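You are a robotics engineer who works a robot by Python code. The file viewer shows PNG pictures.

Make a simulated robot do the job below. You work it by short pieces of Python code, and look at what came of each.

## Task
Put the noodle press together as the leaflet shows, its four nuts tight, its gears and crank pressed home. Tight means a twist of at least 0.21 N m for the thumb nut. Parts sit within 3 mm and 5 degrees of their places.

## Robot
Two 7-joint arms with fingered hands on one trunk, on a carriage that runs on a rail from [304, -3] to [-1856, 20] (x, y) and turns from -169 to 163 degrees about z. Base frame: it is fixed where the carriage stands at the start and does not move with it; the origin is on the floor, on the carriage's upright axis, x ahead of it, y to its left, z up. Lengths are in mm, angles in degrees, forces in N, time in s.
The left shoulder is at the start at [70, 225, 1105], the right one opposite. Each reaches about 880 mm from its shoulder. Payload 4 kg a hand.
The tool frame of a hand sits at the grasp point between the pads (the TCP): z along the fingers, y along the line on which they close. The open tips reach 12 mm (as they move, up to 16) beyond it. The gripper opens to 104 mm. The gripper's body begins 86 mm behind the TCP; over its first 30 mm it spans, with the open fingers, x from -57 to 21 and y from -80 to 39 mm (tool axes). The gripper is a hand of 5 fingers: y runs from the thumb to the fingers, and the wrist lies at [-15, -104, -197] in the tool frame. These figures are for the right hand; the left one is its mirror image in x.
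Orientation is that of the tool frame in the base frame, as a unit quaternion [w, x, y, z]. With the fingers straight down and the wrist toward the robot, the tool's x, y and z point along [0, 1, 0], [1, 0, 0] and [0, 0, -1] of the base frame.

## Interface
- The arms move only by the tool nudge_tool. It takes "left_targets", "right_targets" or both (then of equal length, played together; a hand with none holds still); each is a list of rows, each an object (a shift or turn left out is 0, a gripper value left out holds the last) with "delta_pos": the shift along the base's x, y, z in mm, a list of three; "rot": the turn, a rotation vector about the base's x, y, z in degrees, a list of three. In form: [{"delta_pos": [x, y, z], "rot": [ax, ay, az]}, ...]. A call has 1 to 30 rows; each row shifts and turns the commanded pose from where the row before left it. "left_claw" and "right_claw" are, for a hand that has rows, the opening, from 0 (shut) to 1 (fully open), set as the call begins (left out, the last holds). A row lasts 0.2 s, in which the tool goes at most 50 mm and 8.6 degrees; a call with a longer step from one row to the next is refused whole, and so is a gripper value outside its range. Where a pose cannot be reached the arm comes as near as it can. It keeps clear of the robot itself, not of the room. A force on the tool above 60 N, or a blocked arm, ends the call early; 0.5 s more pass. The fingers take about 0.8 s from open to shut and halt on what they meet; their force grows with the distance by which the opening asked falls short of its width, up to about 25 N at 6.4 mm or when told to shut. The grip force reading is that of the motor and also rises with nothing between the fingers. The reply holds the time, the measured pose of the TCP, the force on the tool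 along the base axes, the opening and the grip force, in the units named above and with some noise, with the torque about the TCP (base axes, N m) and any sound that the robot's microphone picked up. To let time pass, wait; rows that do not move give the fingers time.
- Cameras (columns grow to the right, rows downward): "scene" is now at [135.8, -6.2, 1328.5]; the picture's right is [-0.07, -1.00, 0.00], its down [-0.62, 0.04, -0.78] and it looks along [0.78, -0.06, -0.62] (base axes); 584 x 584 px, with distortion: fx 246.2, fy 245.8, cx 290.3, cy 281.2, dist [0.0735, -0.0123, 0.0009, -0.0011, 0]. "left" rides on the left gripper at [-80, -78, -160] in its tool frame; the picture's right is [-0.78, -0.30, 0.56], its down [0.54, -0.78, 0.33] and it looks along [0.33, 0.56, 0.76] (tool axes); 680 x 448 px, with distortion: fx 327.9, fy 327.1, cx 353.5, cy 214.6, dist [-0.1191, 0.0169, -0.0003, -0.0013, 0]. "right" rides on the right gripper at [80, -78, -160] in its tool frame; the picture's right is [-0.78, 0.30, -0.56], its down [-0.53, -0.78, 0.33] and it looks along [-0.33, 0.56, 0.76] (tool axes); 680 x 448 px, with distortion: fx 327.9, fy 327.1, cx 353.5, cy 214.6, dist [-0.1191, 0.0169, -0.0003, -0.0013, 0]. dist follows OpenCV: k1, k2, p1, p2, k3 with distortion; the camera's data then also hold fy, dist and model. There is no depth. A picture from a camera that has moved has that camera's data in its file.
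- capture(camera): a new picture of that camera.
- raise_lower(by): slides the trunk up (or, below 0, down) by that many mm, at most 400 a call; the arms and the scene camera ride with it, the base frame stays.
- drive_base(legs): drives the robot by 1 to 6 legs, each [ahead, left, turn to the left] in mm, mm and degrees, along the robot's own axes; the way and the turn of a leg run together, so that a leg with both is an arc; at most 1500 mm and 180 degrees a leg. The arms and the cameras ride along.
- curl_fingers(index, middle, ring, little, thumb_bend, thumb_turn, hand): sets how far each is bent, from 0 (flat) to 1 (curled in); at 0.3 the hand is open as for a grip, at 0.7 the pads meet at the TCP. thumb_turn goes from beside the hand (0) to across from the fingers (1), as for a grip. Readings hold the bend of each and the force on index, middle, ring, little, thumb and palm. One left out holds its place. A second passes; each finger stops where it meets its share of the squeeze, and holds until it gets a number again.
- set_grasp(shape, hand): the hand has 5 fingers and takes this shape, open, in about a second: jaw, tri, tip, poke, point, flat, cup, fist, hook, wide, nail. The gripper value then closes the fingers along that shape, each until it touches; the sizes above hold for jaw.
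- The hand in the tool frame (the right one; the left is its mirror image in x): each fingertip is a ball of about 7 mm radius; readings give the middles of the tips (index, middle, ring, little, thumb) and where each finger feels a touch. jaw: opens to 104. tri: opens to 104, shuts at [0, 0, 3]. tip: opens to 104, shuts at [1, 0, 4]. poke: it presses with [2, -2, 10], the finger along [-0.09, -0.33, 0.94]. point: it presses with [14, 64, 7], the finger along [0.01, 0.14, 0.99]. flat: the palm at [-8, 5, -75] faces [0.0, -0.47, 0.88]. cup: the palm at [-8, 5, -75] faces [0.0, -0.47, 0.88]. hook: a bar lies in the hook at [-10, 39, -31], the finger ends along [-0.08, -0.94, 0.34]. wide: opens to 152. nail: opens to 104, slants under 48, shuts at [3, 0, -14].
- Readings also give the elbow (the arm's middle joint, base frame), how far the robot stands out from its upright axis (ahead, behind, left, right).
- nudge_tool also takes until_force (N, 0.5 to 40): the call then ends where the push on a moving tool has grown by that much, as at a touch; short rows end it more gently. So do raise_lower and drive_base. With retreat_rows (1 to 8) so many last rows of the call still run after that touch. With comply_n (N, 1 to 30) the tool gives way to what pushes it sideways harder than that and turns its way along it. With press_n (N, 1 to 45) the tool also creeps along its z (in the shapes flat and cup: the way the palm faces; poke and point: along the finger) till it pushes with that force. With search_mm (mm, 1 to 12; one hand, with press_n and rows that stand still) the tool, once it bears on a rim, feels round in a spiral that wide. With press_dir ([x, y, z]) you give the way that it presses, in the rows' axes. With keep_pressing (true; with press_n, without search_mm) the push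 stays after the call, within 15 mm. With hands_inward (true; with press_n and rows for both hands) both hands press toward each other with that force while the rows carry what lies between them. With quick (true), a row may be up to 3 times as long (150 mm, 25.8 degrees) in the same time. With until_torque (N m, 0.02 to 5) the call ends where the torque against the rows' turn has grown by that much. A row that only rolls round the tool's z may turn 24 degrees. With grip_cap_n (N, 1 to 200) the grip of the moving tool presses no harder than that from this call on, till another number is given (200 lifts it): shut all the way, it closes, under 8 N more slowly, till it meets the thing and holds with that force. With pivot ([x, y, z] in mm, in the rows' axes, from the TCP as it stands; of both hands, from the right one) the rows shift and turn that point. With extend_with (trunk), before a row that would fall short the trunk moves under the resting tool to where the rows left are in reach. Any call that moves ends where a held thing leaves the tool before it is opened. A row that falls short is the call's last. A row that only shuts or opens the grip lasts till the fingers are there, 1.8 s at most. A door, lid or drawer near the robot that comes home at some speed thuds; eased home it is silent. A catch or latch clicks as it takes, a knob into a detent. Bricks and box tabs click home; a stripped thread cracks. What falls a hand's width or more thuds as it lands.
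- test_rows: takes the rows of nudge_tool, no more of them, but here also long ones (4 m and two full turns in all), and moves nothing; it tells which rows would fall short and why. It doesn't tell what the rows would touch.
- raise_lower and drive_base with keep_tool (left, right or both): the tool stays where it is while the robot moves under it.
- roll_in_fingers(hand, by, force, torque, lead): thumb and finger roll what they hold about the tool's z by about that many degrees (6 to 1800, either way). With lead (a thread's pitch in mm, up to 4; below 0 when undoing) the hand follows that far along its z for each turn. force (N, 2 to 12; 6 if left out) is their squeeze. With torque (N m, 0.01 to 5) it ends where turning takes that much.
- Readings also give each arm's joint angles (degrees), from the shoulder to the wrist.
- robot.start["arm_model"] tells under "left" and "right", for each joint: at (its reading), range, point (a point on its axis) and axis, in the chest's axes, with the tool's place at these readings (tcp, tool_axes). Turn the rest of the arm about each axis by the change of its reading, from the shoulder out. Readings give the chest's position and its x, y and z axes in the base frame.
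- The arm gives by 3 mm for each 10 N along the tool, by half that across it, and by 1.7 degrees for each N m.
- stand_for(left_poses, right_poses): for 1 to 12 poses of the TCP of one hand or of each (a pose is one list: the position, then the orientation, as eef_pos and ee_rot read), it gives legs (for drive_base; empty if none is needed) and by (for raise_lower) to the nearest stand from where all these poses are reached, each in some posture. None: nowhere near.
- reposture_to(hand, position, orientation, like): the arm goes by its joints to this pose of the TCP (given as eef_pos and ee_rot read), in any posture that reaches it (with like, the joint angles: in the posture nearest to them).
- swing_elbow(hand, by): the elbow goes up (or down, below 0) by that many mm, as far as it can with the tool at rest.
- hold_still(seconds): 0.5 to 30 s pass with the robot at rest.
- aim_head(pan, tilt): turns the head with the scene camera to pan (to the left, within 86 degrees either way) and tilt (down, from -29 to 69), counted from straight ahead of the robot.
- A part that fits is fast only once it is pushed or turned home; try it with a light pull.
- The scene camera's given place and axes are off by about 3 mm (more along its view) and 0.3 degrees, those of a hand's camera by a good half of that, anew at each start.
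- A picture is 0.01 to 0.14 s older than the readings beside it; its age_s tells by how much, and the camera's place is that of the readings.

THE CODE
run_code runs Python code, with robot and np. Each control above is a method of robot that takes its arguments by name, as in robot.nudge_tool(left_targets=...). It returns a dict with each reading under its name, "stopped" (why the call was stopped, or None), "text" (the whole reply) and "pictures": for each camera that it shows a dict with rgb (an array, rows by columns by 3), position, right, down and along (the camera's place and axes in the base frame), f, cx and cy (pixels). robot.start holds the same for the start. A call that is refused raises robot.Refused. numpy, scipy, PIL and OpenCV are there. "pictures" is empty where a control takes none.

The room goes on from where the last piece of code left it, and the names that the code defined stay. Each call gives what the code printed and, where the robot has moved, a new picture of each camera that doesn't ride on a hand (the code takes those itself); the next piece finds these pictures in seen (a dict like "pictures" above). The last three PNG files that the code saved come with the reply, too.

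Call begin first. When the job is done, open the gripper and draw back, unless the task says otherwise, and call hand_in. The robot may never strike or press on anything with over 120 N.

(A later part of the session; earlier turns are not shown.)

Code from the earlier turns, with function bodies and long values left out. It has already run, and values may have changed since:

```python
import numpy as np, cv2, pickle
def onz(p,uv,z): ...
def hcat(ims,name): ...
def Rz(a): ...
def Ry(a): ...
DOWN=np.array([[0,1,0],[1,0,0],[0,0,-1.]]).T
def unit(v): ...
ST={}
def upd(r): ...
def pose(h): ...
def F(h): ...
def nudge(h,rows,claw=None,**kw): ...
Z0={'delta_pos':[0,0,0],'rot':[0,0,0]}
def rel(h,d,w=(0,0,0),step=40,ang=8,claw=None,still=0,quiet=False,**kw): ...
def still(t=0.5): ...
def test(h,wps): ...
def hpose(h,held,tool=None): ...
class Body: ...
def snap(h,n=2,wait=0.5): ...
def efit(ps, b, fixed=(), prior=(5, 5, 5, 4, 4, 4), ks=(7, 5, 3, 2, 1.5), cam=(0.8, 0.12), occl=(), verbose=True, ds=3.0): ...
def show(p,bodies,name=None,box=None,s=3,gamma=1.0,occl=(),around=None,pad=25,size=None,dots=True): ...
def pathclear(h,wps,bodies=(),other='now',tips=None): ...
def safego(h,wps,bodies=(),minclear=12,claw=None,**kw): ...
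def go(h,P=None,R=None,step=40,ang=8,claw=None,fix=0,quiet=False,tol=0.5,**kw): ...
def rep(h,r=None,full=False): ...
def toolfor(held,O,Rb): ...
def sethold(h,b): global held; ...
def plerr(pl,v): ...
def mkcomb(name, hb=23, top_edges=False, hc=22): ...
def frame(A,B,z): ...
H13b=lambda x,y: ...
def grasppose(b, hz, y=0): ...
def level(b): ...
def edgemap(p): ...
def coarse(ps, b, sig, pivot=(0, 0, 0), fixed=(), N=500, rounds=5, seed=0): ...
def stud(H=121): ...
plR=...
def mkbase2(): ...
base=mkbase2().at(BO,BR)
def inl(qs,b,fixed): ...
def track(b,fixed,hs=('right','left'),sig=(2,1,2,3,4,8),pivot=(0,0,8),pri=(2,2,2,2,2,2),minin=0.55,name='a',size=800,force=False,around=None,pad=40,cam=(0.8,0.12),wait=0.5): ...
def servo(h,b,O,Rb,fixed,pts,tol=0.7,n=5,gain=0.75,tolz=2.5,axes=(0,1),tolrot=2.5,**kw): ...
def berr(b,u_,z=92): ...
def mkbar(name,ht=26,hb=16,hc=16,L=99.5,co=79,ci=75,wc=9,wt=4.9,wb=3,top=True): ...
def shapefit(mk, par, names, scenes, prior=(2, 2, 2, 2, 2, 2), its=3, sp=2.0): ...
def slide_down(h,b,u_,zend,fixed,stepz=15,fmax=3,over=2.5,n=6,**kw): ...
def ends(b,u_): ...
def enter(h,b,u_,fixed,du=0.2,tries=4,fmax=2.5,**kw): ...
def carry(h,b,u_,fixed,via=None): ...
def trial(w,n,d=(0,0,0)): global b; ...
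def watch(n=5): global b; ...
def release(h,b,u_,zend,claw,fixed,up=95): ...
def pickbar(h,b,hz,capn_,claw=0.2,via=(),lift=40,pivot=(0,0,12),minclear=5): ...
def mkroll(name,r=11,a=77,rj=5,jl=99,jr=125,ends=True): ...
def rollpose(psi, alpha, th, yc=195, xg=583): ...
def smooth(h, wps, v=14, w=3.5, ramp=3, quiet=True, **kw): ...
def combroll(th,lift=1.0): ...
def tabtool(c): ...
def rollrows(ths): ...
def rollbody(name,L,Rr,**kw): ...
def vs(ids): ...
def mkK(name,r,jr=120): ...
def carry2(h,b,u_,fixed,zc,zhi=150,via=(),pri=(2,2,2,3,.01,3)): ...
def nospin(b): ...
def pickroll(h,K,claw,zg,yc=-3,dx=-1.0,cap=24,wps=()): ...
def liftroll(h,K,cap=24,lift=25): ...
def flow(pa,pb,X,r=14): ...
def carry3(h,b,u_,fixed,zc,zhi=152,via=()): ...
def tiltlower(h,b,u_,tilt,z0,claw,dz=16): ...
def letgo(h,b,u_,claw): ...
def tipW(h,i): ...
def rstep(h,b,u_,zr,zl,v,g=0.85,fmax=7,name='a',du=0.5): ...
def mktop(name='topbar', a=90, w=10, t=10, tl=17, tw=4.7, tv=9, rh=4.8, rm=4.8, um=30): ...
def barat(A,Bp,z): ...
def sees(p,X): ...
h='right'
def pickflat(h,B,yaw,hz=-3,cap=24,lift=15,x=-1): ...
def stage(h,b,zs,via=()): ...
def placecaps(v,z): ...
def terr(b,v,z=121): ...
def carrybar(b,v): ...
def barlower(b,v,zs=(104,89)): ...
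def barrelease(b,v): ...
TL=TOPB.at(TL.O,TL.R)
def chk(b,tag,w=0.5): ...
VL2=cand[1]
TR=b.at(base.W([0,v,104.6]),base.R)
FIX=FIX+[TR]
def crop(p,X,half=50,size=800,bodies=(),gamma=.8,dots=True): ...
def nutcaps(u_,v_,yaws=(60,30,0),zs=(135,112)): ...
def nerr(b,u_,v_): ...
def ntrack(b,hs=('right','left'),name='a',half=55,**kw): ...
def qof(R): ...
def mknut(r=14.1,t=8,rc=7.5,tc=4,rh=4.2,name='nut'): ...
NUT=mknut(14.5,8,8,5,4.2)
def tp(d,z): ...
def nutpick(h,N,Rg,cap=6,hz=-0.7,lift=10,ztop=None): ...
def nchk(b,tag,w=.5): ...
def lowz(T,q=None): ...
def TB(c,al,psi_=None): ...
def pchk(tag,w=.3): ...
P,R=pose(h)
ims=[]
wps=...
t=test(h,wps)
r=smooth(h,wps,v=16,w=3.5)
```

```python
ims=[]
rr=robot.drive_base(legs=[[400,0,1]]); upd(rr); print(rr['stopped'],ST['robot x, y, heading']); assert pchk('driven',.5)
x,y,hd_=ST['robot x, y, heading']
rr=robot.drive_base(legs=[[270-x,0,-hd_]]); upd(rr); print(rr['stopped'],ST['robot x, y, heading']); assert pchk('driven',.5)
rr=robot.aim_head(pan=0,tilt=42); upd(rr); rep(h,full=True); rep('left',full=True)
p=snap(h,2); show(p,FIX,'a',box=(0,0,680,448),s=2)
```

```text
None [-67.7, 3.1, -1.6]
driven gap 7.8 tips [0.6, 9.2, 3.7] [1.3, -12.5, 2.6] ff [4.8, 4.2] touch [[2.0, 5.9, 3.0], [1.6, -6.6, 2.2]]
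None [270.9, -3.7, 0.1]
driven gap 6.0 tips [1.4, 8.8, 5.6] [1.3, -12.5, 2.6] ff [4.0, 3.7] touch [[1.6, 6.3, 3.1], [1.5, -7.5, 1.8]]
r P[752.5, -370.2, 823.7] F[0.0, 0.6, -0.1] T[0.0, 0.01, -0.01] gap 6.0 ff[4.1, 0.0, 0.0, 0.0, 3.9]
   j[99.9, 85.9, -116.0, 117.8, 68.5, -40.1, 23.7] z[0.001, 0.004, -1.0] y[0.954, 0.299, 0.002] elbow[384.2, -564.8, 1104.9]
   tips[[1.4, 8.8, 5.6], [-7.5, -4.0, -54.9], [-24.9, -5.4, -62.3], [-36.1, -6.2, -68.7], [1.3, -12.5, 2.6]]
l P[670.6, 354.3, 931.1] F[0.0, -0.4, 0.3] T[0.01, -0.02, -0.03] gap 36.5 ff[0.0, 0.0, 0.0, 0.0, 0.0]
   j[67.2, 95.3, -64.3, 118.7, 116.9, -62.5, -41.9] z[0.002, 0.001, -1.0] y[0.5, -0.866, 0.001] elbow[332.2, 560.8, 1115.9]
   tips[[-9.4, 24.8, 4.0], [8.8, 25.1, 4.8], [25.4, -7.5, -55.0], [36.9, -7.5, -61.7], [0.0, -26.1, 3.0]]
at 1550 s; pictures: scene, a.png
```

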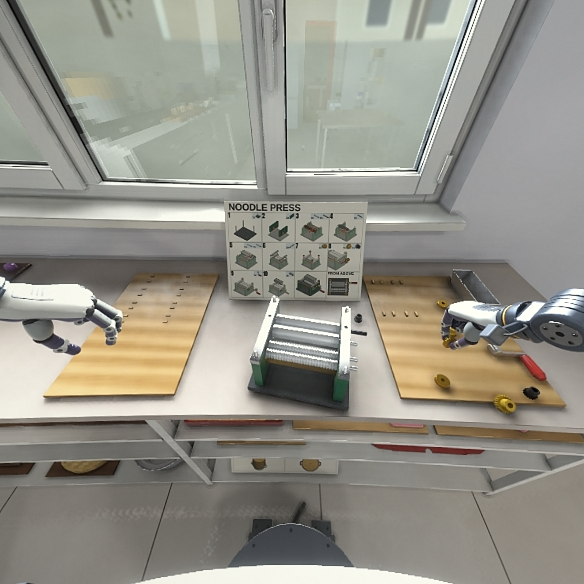

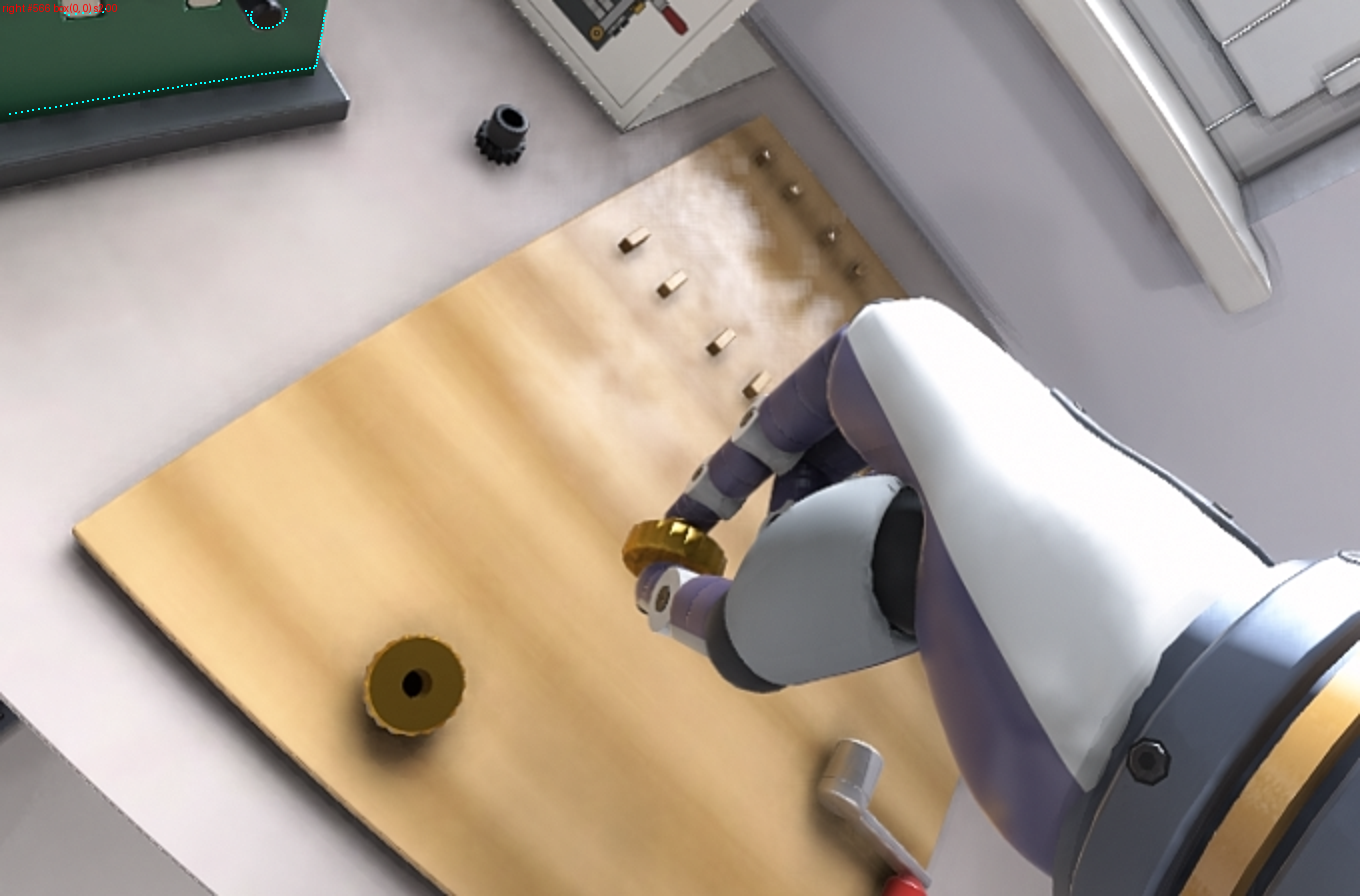

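```python
Rg=Rz(5)@DOWN
r=smooth(h,[(np.array([785,-330,779.]),Rg)],v=10,w=3); assert not r['stopped']
r=rel(h,[0,0,-13],step=1,until_force=2.5); P,R=pose(h); c=P+R@[1,-1.5,3.5]
r=nudge(h,[Z0]*3,claw=0.25); r=nudge(h,[Z0]*4,claw=0.6); p1=snap(h,2); rep(h,full=True)
nz=-Rg[:,1]; Rn=Rz(185)@Ry(90); B=NUT.at(c+nz*6.5,Rn); B,qs=efit([p1],B,[],prior=(2,2,1,3,3,3),cam=(.1,.01)); print(B.O,B.R[:,2],inl(qs,B,[]))
crop(p1,c,70,800,[B]).save('a.png')
```

```text
r P[784.8, -328.7, 768.0] F[0.0, -0.2, 2.2] T[-0.01, -0.01, 0.0] gap 7.6 ff[5.2, 0.1, 0.0, 0.0, 4.7]
r P[785.5, -328.6, 766.9] F[-1.0, 0.0, -0.2] T[0.0, 0.0, -0.02] gap 62.9 ff[0.0, 0.0, 0.1, 0.0, 0.1]
   j[89.2, 72.3, -115.3, 114.8, 43.1, -42.3, 61.3] z[0.0, -0.003, -1.0] y[0.996, 0.089, -0.0] elbow[462.6, -546.3, 1094.2]
   tips[[-0.7, 37.9, 3.9], [-8.0, -4.2, -46.5], [-24.7, -7.4, -54.7], [-36.5, -7.8, -62.2], [0.4, -40.2, 2.8]]
efit d [ 0.09  1.28  0.76 -1.56  1.46 -0.  ] sd [1.21 0.62 0.56 1.17 0.97 3.  ] inl 77/101 fixed 0/0 cam [[-0.0, -0.0, 0.0, 0.0, 0.0, 0.0]]
[ 776.1  -329.75  764.4 ] [-0.99 -0.11 -0.03] 0.8316831683168316
at 1559 s; pictures: scene, a.png
```

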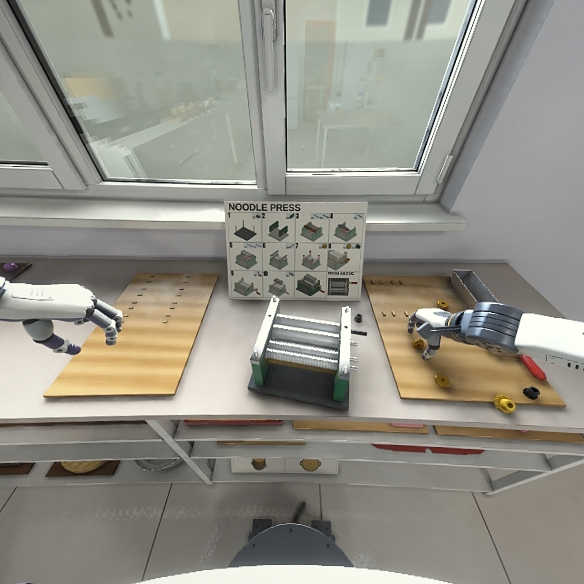

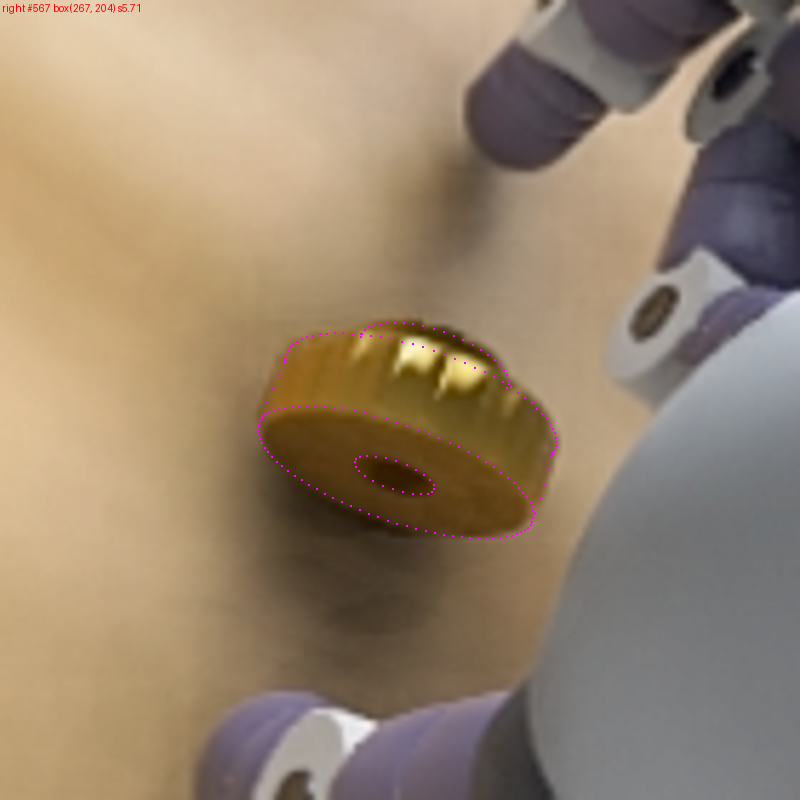

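```python
nz=unit(B.R[:,2]*[1,1,0]); C=np.array([B.O[0],B.O[1],750.]); Rg=pose(h)[1]; th=np.array([0,-39.7,2.8])
go(h,tp(16,23),Rg,step=4,fix=1,until_force=4)
go(h,tp(-2,23),Rg,step=1.5,until_force=4); still(1); p2=snap(h,2)
rel(h,[0,0,40],step=8); p3=snap(h,2)
hcat([crop(q,C+[20,0,10],60,700) for q in (p2,p3)],'a')
```

```text
r P[799.2, -328.7, 775.9] F[-0.3, -0.1, -0.3] T[-0.04, -0.01, -0.03] gap 62.9 ff[0.0, 0.1, 0.1, 0.0, 0.0]
r P[816.7, -327.4, 776.3] F[-0.4, 0.0, 0.1] T[0.0, 0.01, 0.01] gap 62.9 ff[0.0, 0.1, 0.1, 0.0, 0.1]
r P[818.0, -326.9, 816.7] F[0.4, 0.8, 0.1] T[0.01, -0.02, 0.0] gap 62.9 ff[0.0, 0.0, 0.1, 0.1, 0.1]
at 1567 s; pictures: scene, a.png
```

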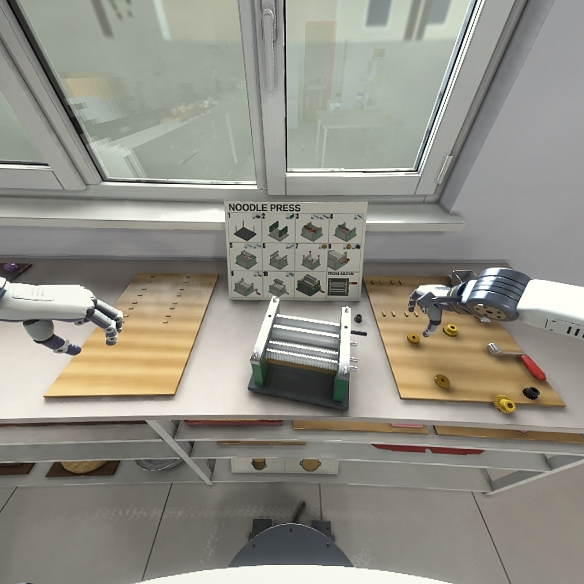

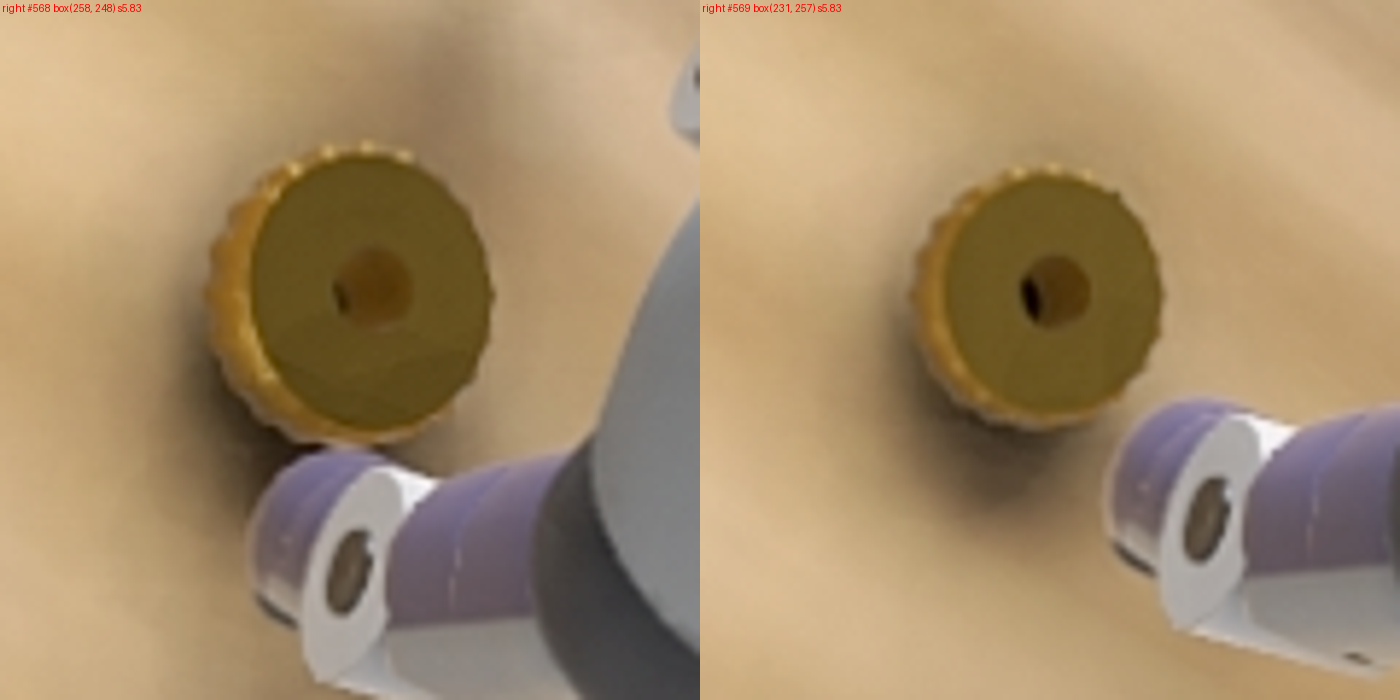

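```python
Xn=onz(p3,(231+352/5.83,257+292/5.83),762.5); N=NUT.at(Xn,np.eye(3))
N,qs=efit([p2,p3],N,[],prior=(3,3,1.,.5,.5,.01),cam=(.5,.05)); print(N.O)
r=robot.set_grasp(shape='tri',hand=h); upd(r); r=nudge(h,[Z0]*2,claw=0.42)
Rg=Rz(30)@DOWN; b=nutpick(h,N,Rg,hz=-1.5); rep(h)
rel(h,[0,0,0.8],step=1,quiet=True)
r=nudge(h,[Z0]*14,claw=0,grip_cap_n=3); rep(h,r,full=True); print(ST[h+'_touch'])
ims=[]; b=nchk(b,'closed'); hd=sethold(h,b)
r=rel(h,[0,0,5],step=2,quiet=True); b=nchk(b.at(*hpose(h,hd)),'up'); hcat(ims,'a')
```

```text
efit d [ 0.33 -1.12 -0.45  0.09  0.1   0.  ] sd [0.51 0.51 0.86 0.49 0.49 0.01] inl 93/167 fixed 0/0 cam [[-0.3, -0.2, -0.1, 0.0, -0.0, 0.0], [0.3, 0.2, -0.0, -0.0, 0.0, -0.0]]
[ 801.89 -326.72  762.05]
r P[801.0, -324.8, 761.7] F[-0.1, -0.2, 0.6] T[0.01, 0.02, -0.01] gap 43.8 ff[0.0, 0.2, 0.0, 0.1, 0.2]
   STOP=stopped in row 5 (right hand) by asked force :: 
stop stopped in row 5 (right hand): the force on the tool changed by as much as was asked; the commanded pose now lies on the row's line, as far along as the tool got
nut in tool [-2.6   0.66 -0.26] 0.86
r P[801.1, -324.9, 761.7] F[0.0, 0.0, 0.3] T[-0.03, -0.02, -0.01] gap 44.1 ff[0.1, 0.2, 0.0, 0.0, 0.2]
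r P[801.7, -326.3, 763.2] F[-0.3, 0.3, -0.1] T[0.01, 0.0, -0.01] gap 21.0 ff[1.9, 2.2, 0.0, 0.0, 3.5]
   j[91.8, 70.3, -118.5, 104.4, 76.4, -27.2, 10.8] z[0.001, 0.002, -1.0] y[0.866, 0.5, 0.002] elbow[473.5, -543.0, 1100.8]
   tips[[7.8, 16.5, 4.1], [-8.5, 18.3, 4.1], [-25.4, -6.0, -61.2], [-36.5, -6.4, -66.0], [-0.4, -22.1, 2.8]]
[[6.1, 12.1, 4.3], [-7.2, 13.0, 3.8], None, None, [-2.3, -15.0, 3.4]]
closed in tool [-0.6 -0.1  1.5] tilt [-0.6  1. ] 0.75 gap 21.0 ff [1.8, 2.2, 3.5] touch [[6.1, 12.3, 3.7], [-7.4, 13.7, 3.8], [-1.6, -15.3, 3.5]]
up in tool [-1.7  1.4  1. ] tilt [ 0.9 -1.2] 0.71 gap 21.0 ff [1.7, 2.2, 3.4] touch [[6.6, 12.0, 3.5], [-7.7, 13.0, 3.6], [-2.3, -14.6, 3.3]]
at 1584 s; pictures: scene, a.png
```

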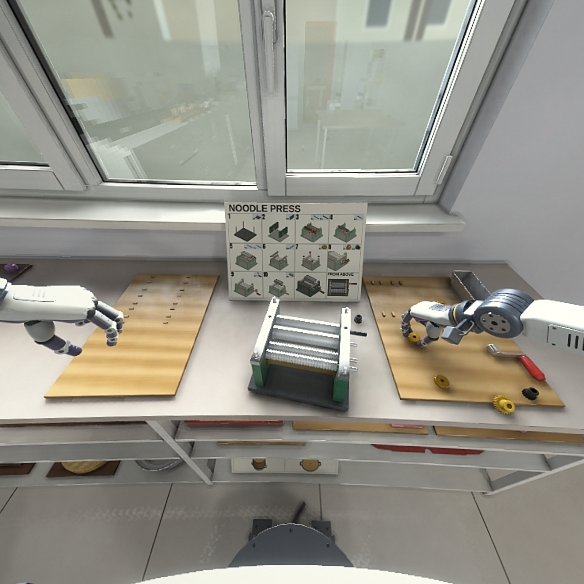

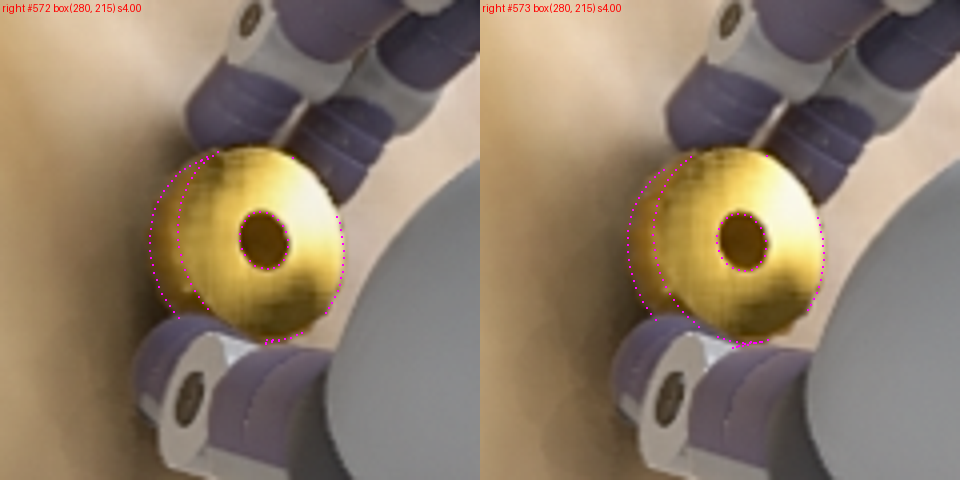

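```python
ims=[]; P,R=pose(h); hd=sethold(h,b)
for i in range(4):
    r=smooth(h,[(P+[-20,25,14],Rz(10)@R),(P+[-10,0,0],Rz(20)@R),(P+[10,20,14],Rz(-10)@R),(P+[0,0,0],R)],v=20,w=4)
    if r['stopped']: break
    b=nchk(b.at(*hpose(h,hd)),'cycle %d'%i,6); print('   ',[ST[h+'_fingertips'][i] for i in (0,1,4)])
hcat(ims,'a')
```

```text
cycle 0 in tool [-1.3  2.2  1.3] tilt [-4.1  0.5] 0.85 gap 21.0 ff [1.0, 2.4, 3.2] touch [[6.1, 10.9, 4.0], [-6.8, 12.8, 3.7], [-1.1, -15.3, 2.3]]
    [[9.1, 16.0, 4.4], [-8.4, 17.4, 3.9], [1.2, -21.6, 2.6]]
cycle 1 in tool [-1.8 -1.   2.1] tilt [-3.6  1. ] 0.96 gap 20.4 ff [0.8, 2.6, 2.9] touch [[6.6, 10.8, 5.1], [-6.4, 13.5, 3.2], [-1.1, -15.8, 2.8]]
    [[8.6, 16.6, 3.7], [-8.4, 17.4, 3.9], [0.9, -21.1, 3.0]]
cycle 2 in tool [-2.3  0.8  1. ] tilt [-3.   1.1] 0.98 gap 20.4 ff [0.7, 2.8, 3.2] touch [[6.8, 10.8, 4.7], [-7.6, 13.3, 3.5], [-0.8, -14.3, 2.8]]
    [[8.7, 16.8, 4.0], [-8.4, 17.4, 3.9], [1.2, -20.8, 3.5]]
cycle 3 in tool [-3.7 -0.7  1.4] tilt [-3.  1.] 0.93 gap 20.4 ff [0.7, 2.7, 3.1] touch [[5.6, 11.3, 4.0], [-7.2, 13.4, 4.3], [-1.4, -14.5, 2.7]]
    [[9.2, 16.3, 3.6], [-8.4, 17.4, 3.9], [1.5, -20.0, 3.9]]
at 1637 s; pictures: scene, a.png
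```

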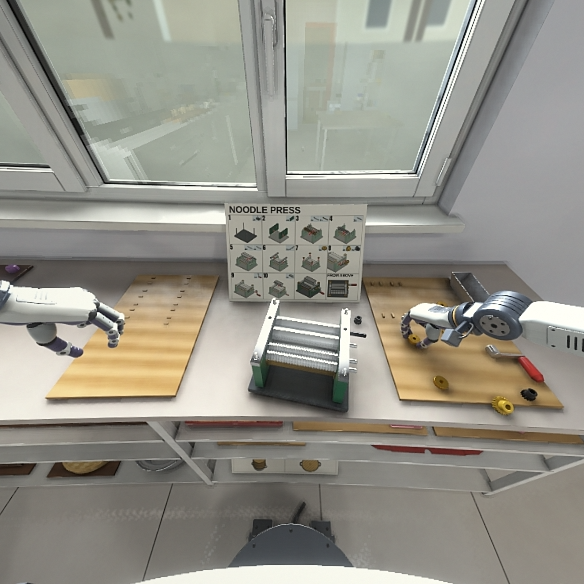

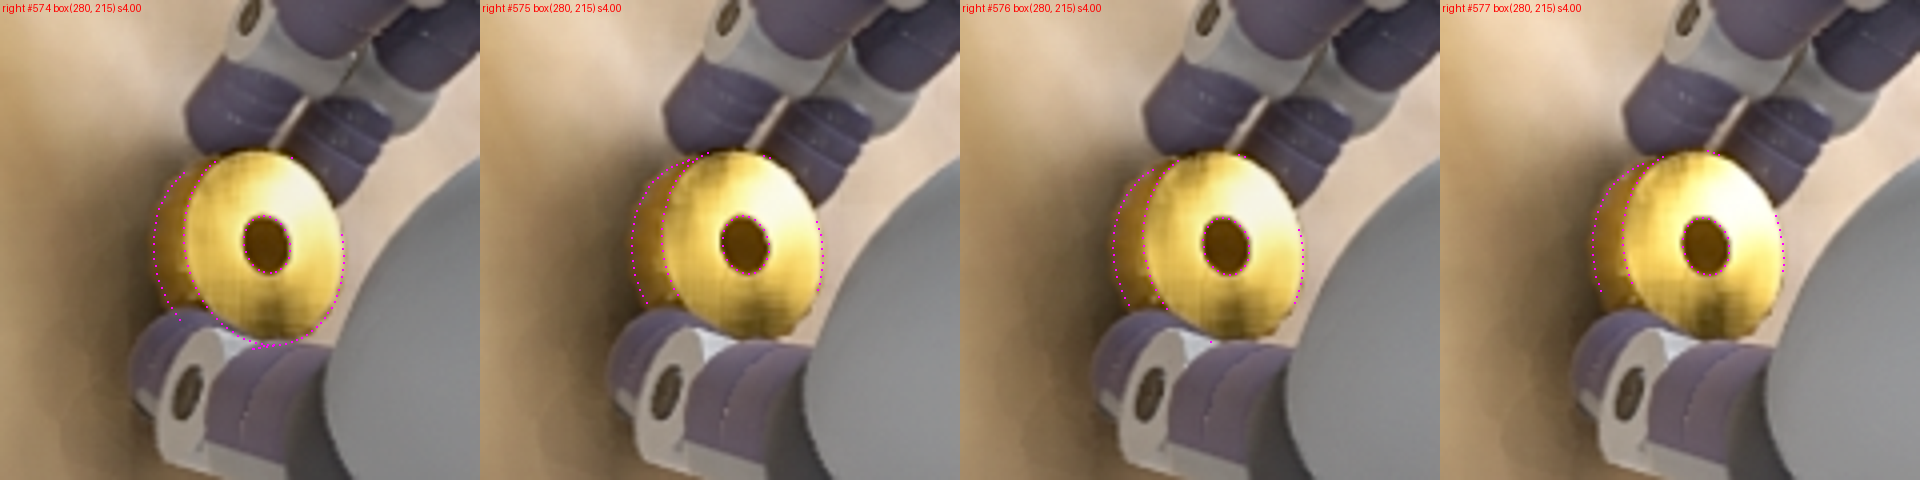

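```python
ims=[]; hd=sethold(h,b)
for i in range(2):
    rows=[]
    for k in range(5): rows+=[{'delta_pos':[0,0,16]},Z0,Z0,{'delta_pos':[0,0,-16]},Z0,Z0]
    r=nudge(h,rows)
    if r['stopped']: print(r['stopped']); break
    b=nchk(b.at(*hpose(h,hd)),'jerks %d'%i,.5); print('   ',[ST[h+'_fingertips'][i] for i in (0,1,4)],pose(h)[0])
hcat(ims,'a')
```

```text
jerks 0 in tool [-3.3  0.4  1.4] tilt [-3.8  1.7] 0.95 gap 20.4 ff [0.7, 2.4, 3.1] touch [[6.4, 10.9, 5.0], [-6.7, 12.5, 4.4], [-0.6, -15.4, 2.4]]
    [[9.2, 16.3, 3.6], [-8.4, 17.4, 3.9], [1.5, -20.0, 3.9]] [ 799.4 -326.6  767.8]
jerks 1 in tool [-2.5  1.3  1.4] tilt [-3.8  1.4] 0.93 gap 20.4 ff [0.6, 2.8, 3.2] touch [[6.6, 11.5, 3.8], [-7.2, 13.0, 3.4], [-1.2, -15.1, 3.3]]
    [[9.2, 16.3, 3.6], [-8.4, 17.4, 3.9], [1.5, -20.0, 3.9]] [ 798.8 -326.1  765.4]
at 1651 s; pictures: scene, a.png
```

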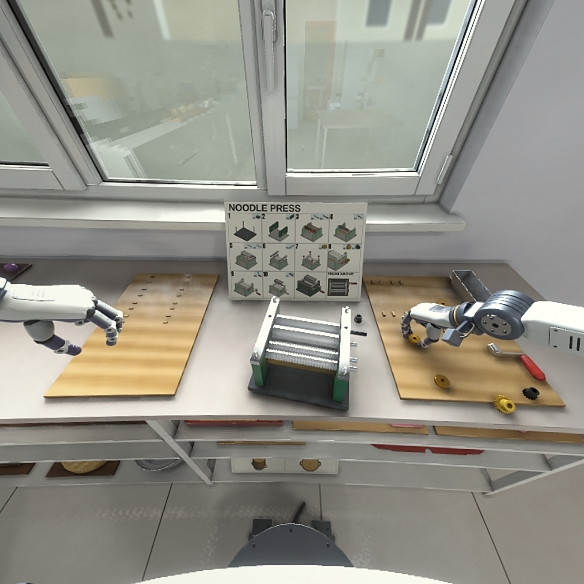

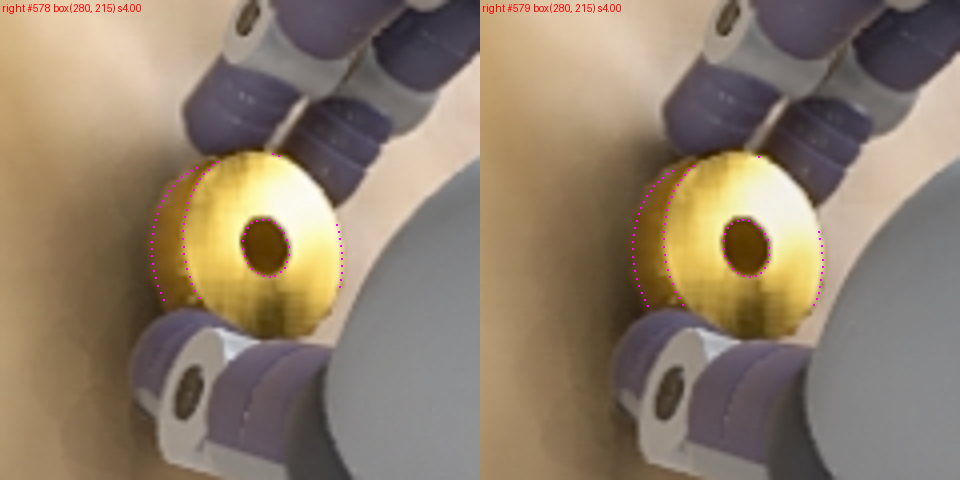

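```python
r=rel(h,[0,0,-4],step=1,until_force=2.5); hd=sethold(h,b); N=NUT.at(hpose(h,hd)[0],np.eye(3)); r=nudge(h,[Z0]*3,claw=0.42); rel(h,[0,0,30],step=8,quiet=True)
print({k:type(v_).__name__+str(len(v_) if hasattr(v_,'__len__') else '') for k,v_ in vars(base).items()})
print([m for m in dir(Body) if not m.startswith('__')])
P,R=pose('left'); safego('left',[(np.array([760,200,940.]),Rz(-60)@DOWN),VL2],FIX,minclear=15); rep('left',full=True)
pl=snap('left',3)
for B_ in (TR,plR,TL):
    b1,qs=efit([pl],B_,[],prior=(3,3,3,.3,.3,.5),cam=(.01,.01)); print(B_.name,base.R.T@(b1.O-B_.O))
show(pl,FIX,'a',size=1100)
```

```text
r P[798.5, -325.6, 763.0] F[0.1, -0.1, 1.1] T[0.01, -0.02, 0.01] gap 20.4 ff[0.6, 2.8, 0.0, 0.0, 3.5]
{'name': 'str4', 'boxes': 'list1', 'cyls': 'list4', 'segs': 'list0', 'circs': 'list4', 'O': 'ndarray3', 'R': 'ndarray3'}
['L', 'W', 'at', 'box', 'circ', 'cyl', 'hides', 'samples', 'seg']
path {'topbar': 49.1} ikerr 0.0 q [ 62.  45. -68. 112.  83. -28.   2.]
l P[790.4, -12.8, 931.5] F[-0.5, -0.9, 0.6] T[-0.03, 0.0, 0.02] gap 36.5 ff[0.0, 0.1, 0.0, 0.1, 0.0]
   j[60.8, 44.7, -66.8, 112.2, 81.5, -28.3, 2.9] z[0.099, -0.575, -0.812] y[0.494, -0.68, 0.542] elbow[565.9, 448.0, 989.0]
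   tips[[-9.4, 24.8, 4.0], [8.8, 25.1, 4.8], [25.4, -7.5, -55.0], [36.9, -7.5, -61.7], [0.0, -26.1, 3.0]]
efit d [ 0.82  0.61  0.85  0.05 -0.11  0.08] sd [0.23 0.63 0.59 0.29 0.24 0.28] inl 239/328 fixed 0/0 cam [[0.0, 0.0, 0.0, -0.0, 0.0, -0.0]]
topbarR [0.82 0.61 0.85]
efit d [ 1.6  -0.04  0.32  0.18 -0.23 -0.22] sd [0.18 0.52 0.59 0.23 0.17 0.23] inl 190/477 fixed 0/0 cam [[0.0, 0.0, -0.0, -0.0, 0.0, -0.0]]
plate [ 1.6  -0.03  0.32]
efit d [ 0.47  0.93  1.62 -0.02 -0.03 -0.01] sd [1.64 0.45 1.67 0.3  0.29 0.31] inl 60/85 fixed 0/0 cam [[0.0, 0.0, 0.0, -0.0, 0.0, -0.0]]
topbar [0.47 0.92 1.63]
at 1658 s; pictures: scene, a.png
```

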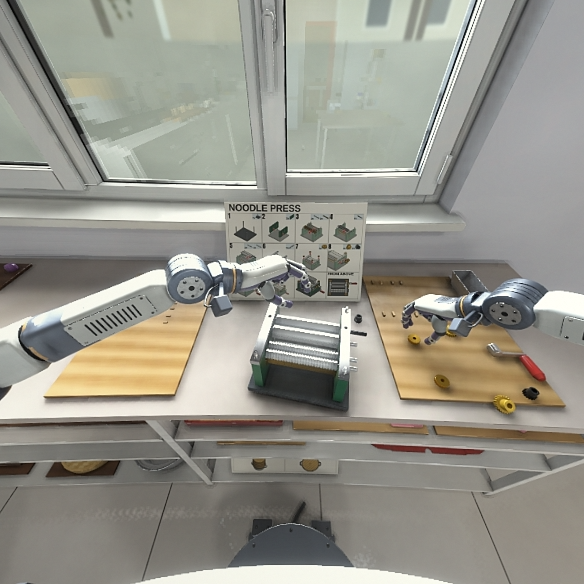

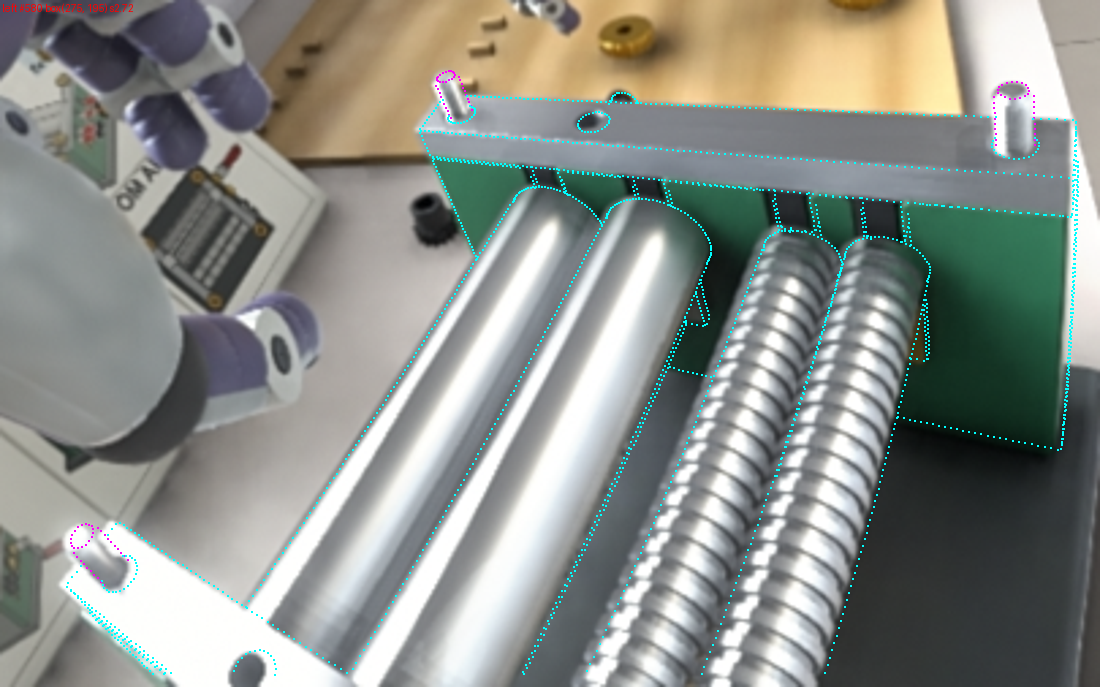

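```python
kwn=dict(pri=(2,2,.7,.3,.3,.01),pivot=(0,0,-6),sig=(1.5,1.5,1,.3,.3,.01),minin=.55)
def nutpick(h,N,Rg,ztop,cap=3,aim=(-0.8,0)):
    global ims
    N=NUT.at([N.O[0],N.O[1],ztop],np.eye(3)); off=Rg@[aim[0],aim[1],0]
    go(h,N.O+[0,0,28],Rg,step=10,claw=0.42,quiet=True); go(h,N.O-off+[0,0,12],Rg,step=4,fix=1,until_force=4,quiet=True)
    b=track(N,[],hs=(h,),name=None,**kwn); assert b.score>.5,b.score
    go(h,b.O-off+[0,0,4],Rg,step=3,until_force=4,quiet=True)
    for i in range(3):
        b=track(b.at([b.O[0],b.O[1],ztop],np.eye(3)),[],hs=(h,),name=None,**kwn); e=sethold(h,b)[0]-[aim[0],aim[1],0]; print('off',np.round(e,1),'%.2f'%b.score)
        if abs(e[0])<.9 and abs(e[1])<1.6: break
        rel(h,Rg@[e[0]*.8,e[1]*.8,0],step=2,quiet=True,until_force=4)
    r=rel(h,[0,0,ztop-4-pose(h)[0][2]],step=1,until_force=3,quiet=True); print('touch at',pose(h)[0][2],bool(r['stopped']),F(h))
    rel(h,[0,0,0.6],step=1,quiet=True)
    r=nudge(h,[Z0]*14,claw=0,grip_cap_n=cap); ims=[]; b=nchk(b,'closed'); hd=sethold(h,b)
    r=rel(h,[0,0,8],step=2,quiet=True); b=nchk(b.at(*hpose(h,hd)),'up',1); print([ST[h+'_fingertips'][i] for i in (0,1,4)]); hcat(ims,'a'); return b
b=nutpick(h,N,Rz(35)@DOWN,762.2)
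```

```text
off [-1.9 -2.8  4.1] 0.84
off [1.8 0.7 4.6] 0.80
off [-1.7  0.6  4.9] 0.78
r P[799.1, -326.5, 763.3] F[-0.2, 1.0, 0.5] T[-0.01, -0.01, 0.0] gap 42.2 ff[0.0, 0.4, 0.1, 0.0, 0.1]
   STOP=stopped in row 7 (right hand) by asked force :: 
touch at 763.3 True [-0.2  1.   0.5]
closed in tool [-1.5  1.7  1.9] tilt [-2.7  0.3] 0.93 gap 20.8 ff [1.3, 2.7, 3.8] touch [[6.6, 12.0, 3.6], [-6.3, 12.8, 4.2], [-0.8, -14.7, 2.5]]
up in tool [-1.9  0.3  2. ] tilt [-2.3  0.9] 0.92 gap 20.5 ff [1.3, 2.6, 3.7] touch [[6.8, 11.9, 4.1], [-5.7, 13.3, 4.1], [-0.8, -14.7, 2.9]]
[[9.2, 17.2, 3.4], [-8.5, 18.1, 5.3], [0.1, -21.7, 2.6]]
at 1674 s; pictures: scene, a.png
```

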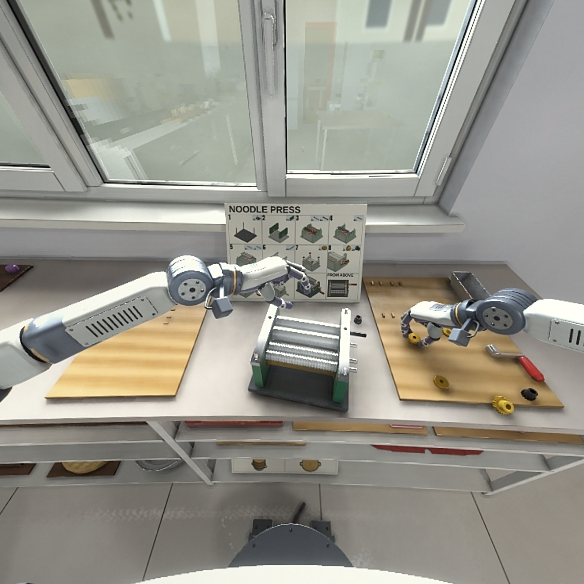

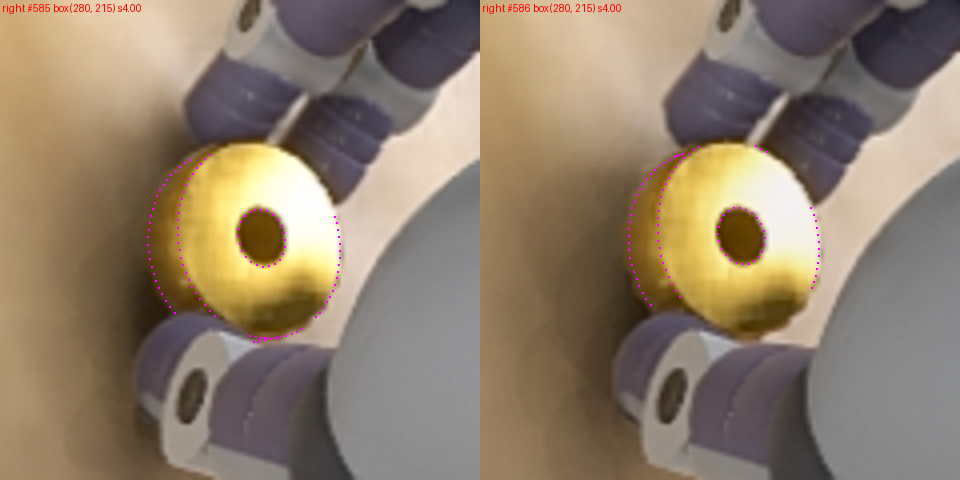

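```python
HN=[[0,0,-13]]; kwh=dict(pri=(1.5,1.5,1.2,3,3,.01),pivot=(0,0,-5),sig=(1.5,1.5,1.5,3,3,.01),minin=.55)
su,sv=78,-89.8; hd=sethold(h,b); P,R=pose(h); Rp=Rz(45)@DOWN
Pt=base.W([su,sv,121+13+9])-Rp@hd[0]
wps=[(np.array([835,-270,790.]),Rz(40)@DOWN),(np.array([825,-200,Pt[2]+3]),Rp),(Pt,Rp)]
print(pathclear(h,wps,FIX),test(h,wps)[:30])
r=smooth(h,wps,v=13,w=3); rep(h,r); assert not r['stopped']
b=ntrack(b.at(*hpose(h,hd))); e=nerr(b,su,sv)
```

```text
path {'room': 24.6, 'rightparts': 26.9, 'plate': 39.2, 'topbarR': 26.7, 'base': 16.2, 'roller2': 53.6, 'other': 48.6} ikerr 0.0 q [ 105.   51. -111.  113.   82.  -43.   22.]
(16.2, 0.004810789424956007) every row is in reach
right fi
r P[801.8, -130.7, 905.2] F[0.0, -0.9, -0.3] T[-0.03, 0.0, 0.01] gap 20.5 ff[1.4, 2.7, 0.0, 0.0, 3.7]
nut bottom - stud top [-0.6  3.1 11.9] tilt [ 2.9 -0.4] inl 0.90 in tool [-1.   0.7  0.8] F [-0.4  0.5 -0.7]
at 1682 s; pictures: scene, a.png
```

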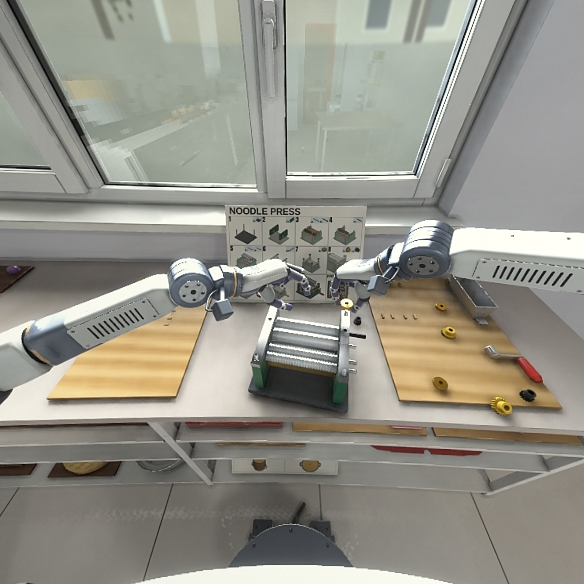

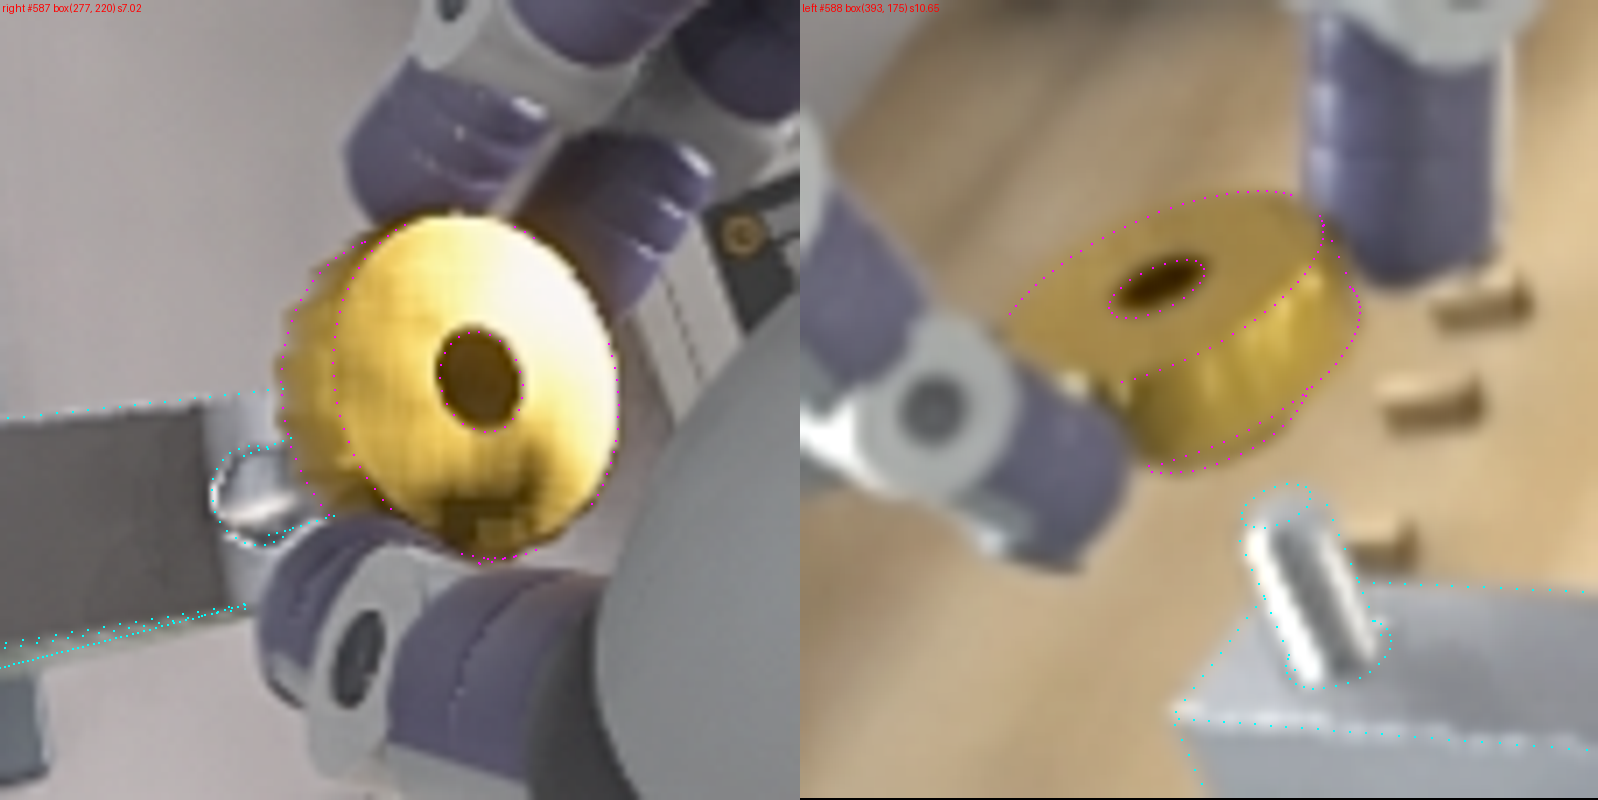

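```python
def nservo(b,su,sv,dz,tol=.55,n=6,tilt=True,hs=('right','left')):
    for i in range(n+1):
        e=base.L(b.W(HN))[0]-[su,sv,121+dz]; w=np.degrees(np.cross(b.R[:,2],[0,0,1]))
        if np.abs(e[:2]).max()<tol and abs(e[2])<1.5 and (np.linalg.norm(w)<3 or i>1): b.ok=True; return b
        if i==n: break
        hd=sethold(h,b); w=w*.6 if (tilt and i<2) else w*0
        d=-base.R@e*(.9 if np.linalg.norm(e)>3 else .7)-np.cross(np.radians(w),b.W(HN)[0]-pose(h)[0])
        r=rel(h,d,w,step=3,ang=1,quiet=True,until_force=3)
        b=ntrack(b.at(*hpose(h,hd)),hs=hs); nerr(b,su,sv)
        if r['stopped'] or b.score<.55: print('halted'); break
    b.ok=False; return b
b=nservo(b,su,sv,3); print(b.ok)
```

```text
nut bottom - stud top [-1.3 -1.   4.3] tilt [1.6 0.4] inl 0.90 in tool [-0.4  0.4  0.5] F [ 0.1 -0.4 -0.6]
nut bottom - stud top [-0.7  0.4  3.1] tilt [1.  0.4] inl 0.93 in tool [-0.5  0.5 -0.3] F [ 0.3  0.3 -0.5]
nut bottom - stud top [-0.7  0.3  3.3] tilt [1.1 0.4] inl 0.94 in tool [-0.4  0.4 -0.5] F [ 0.4 -0.4 -1.1]
nut bottom - stud top [ 0.5 -0.4  4.1] tilt [1.1 0.4] inl 0.92 in tool [-0.7  0.5 -0.4] F [ 0.  -0.1 -0.3]
True
at 1687 s; pictures: scene, a.png
```

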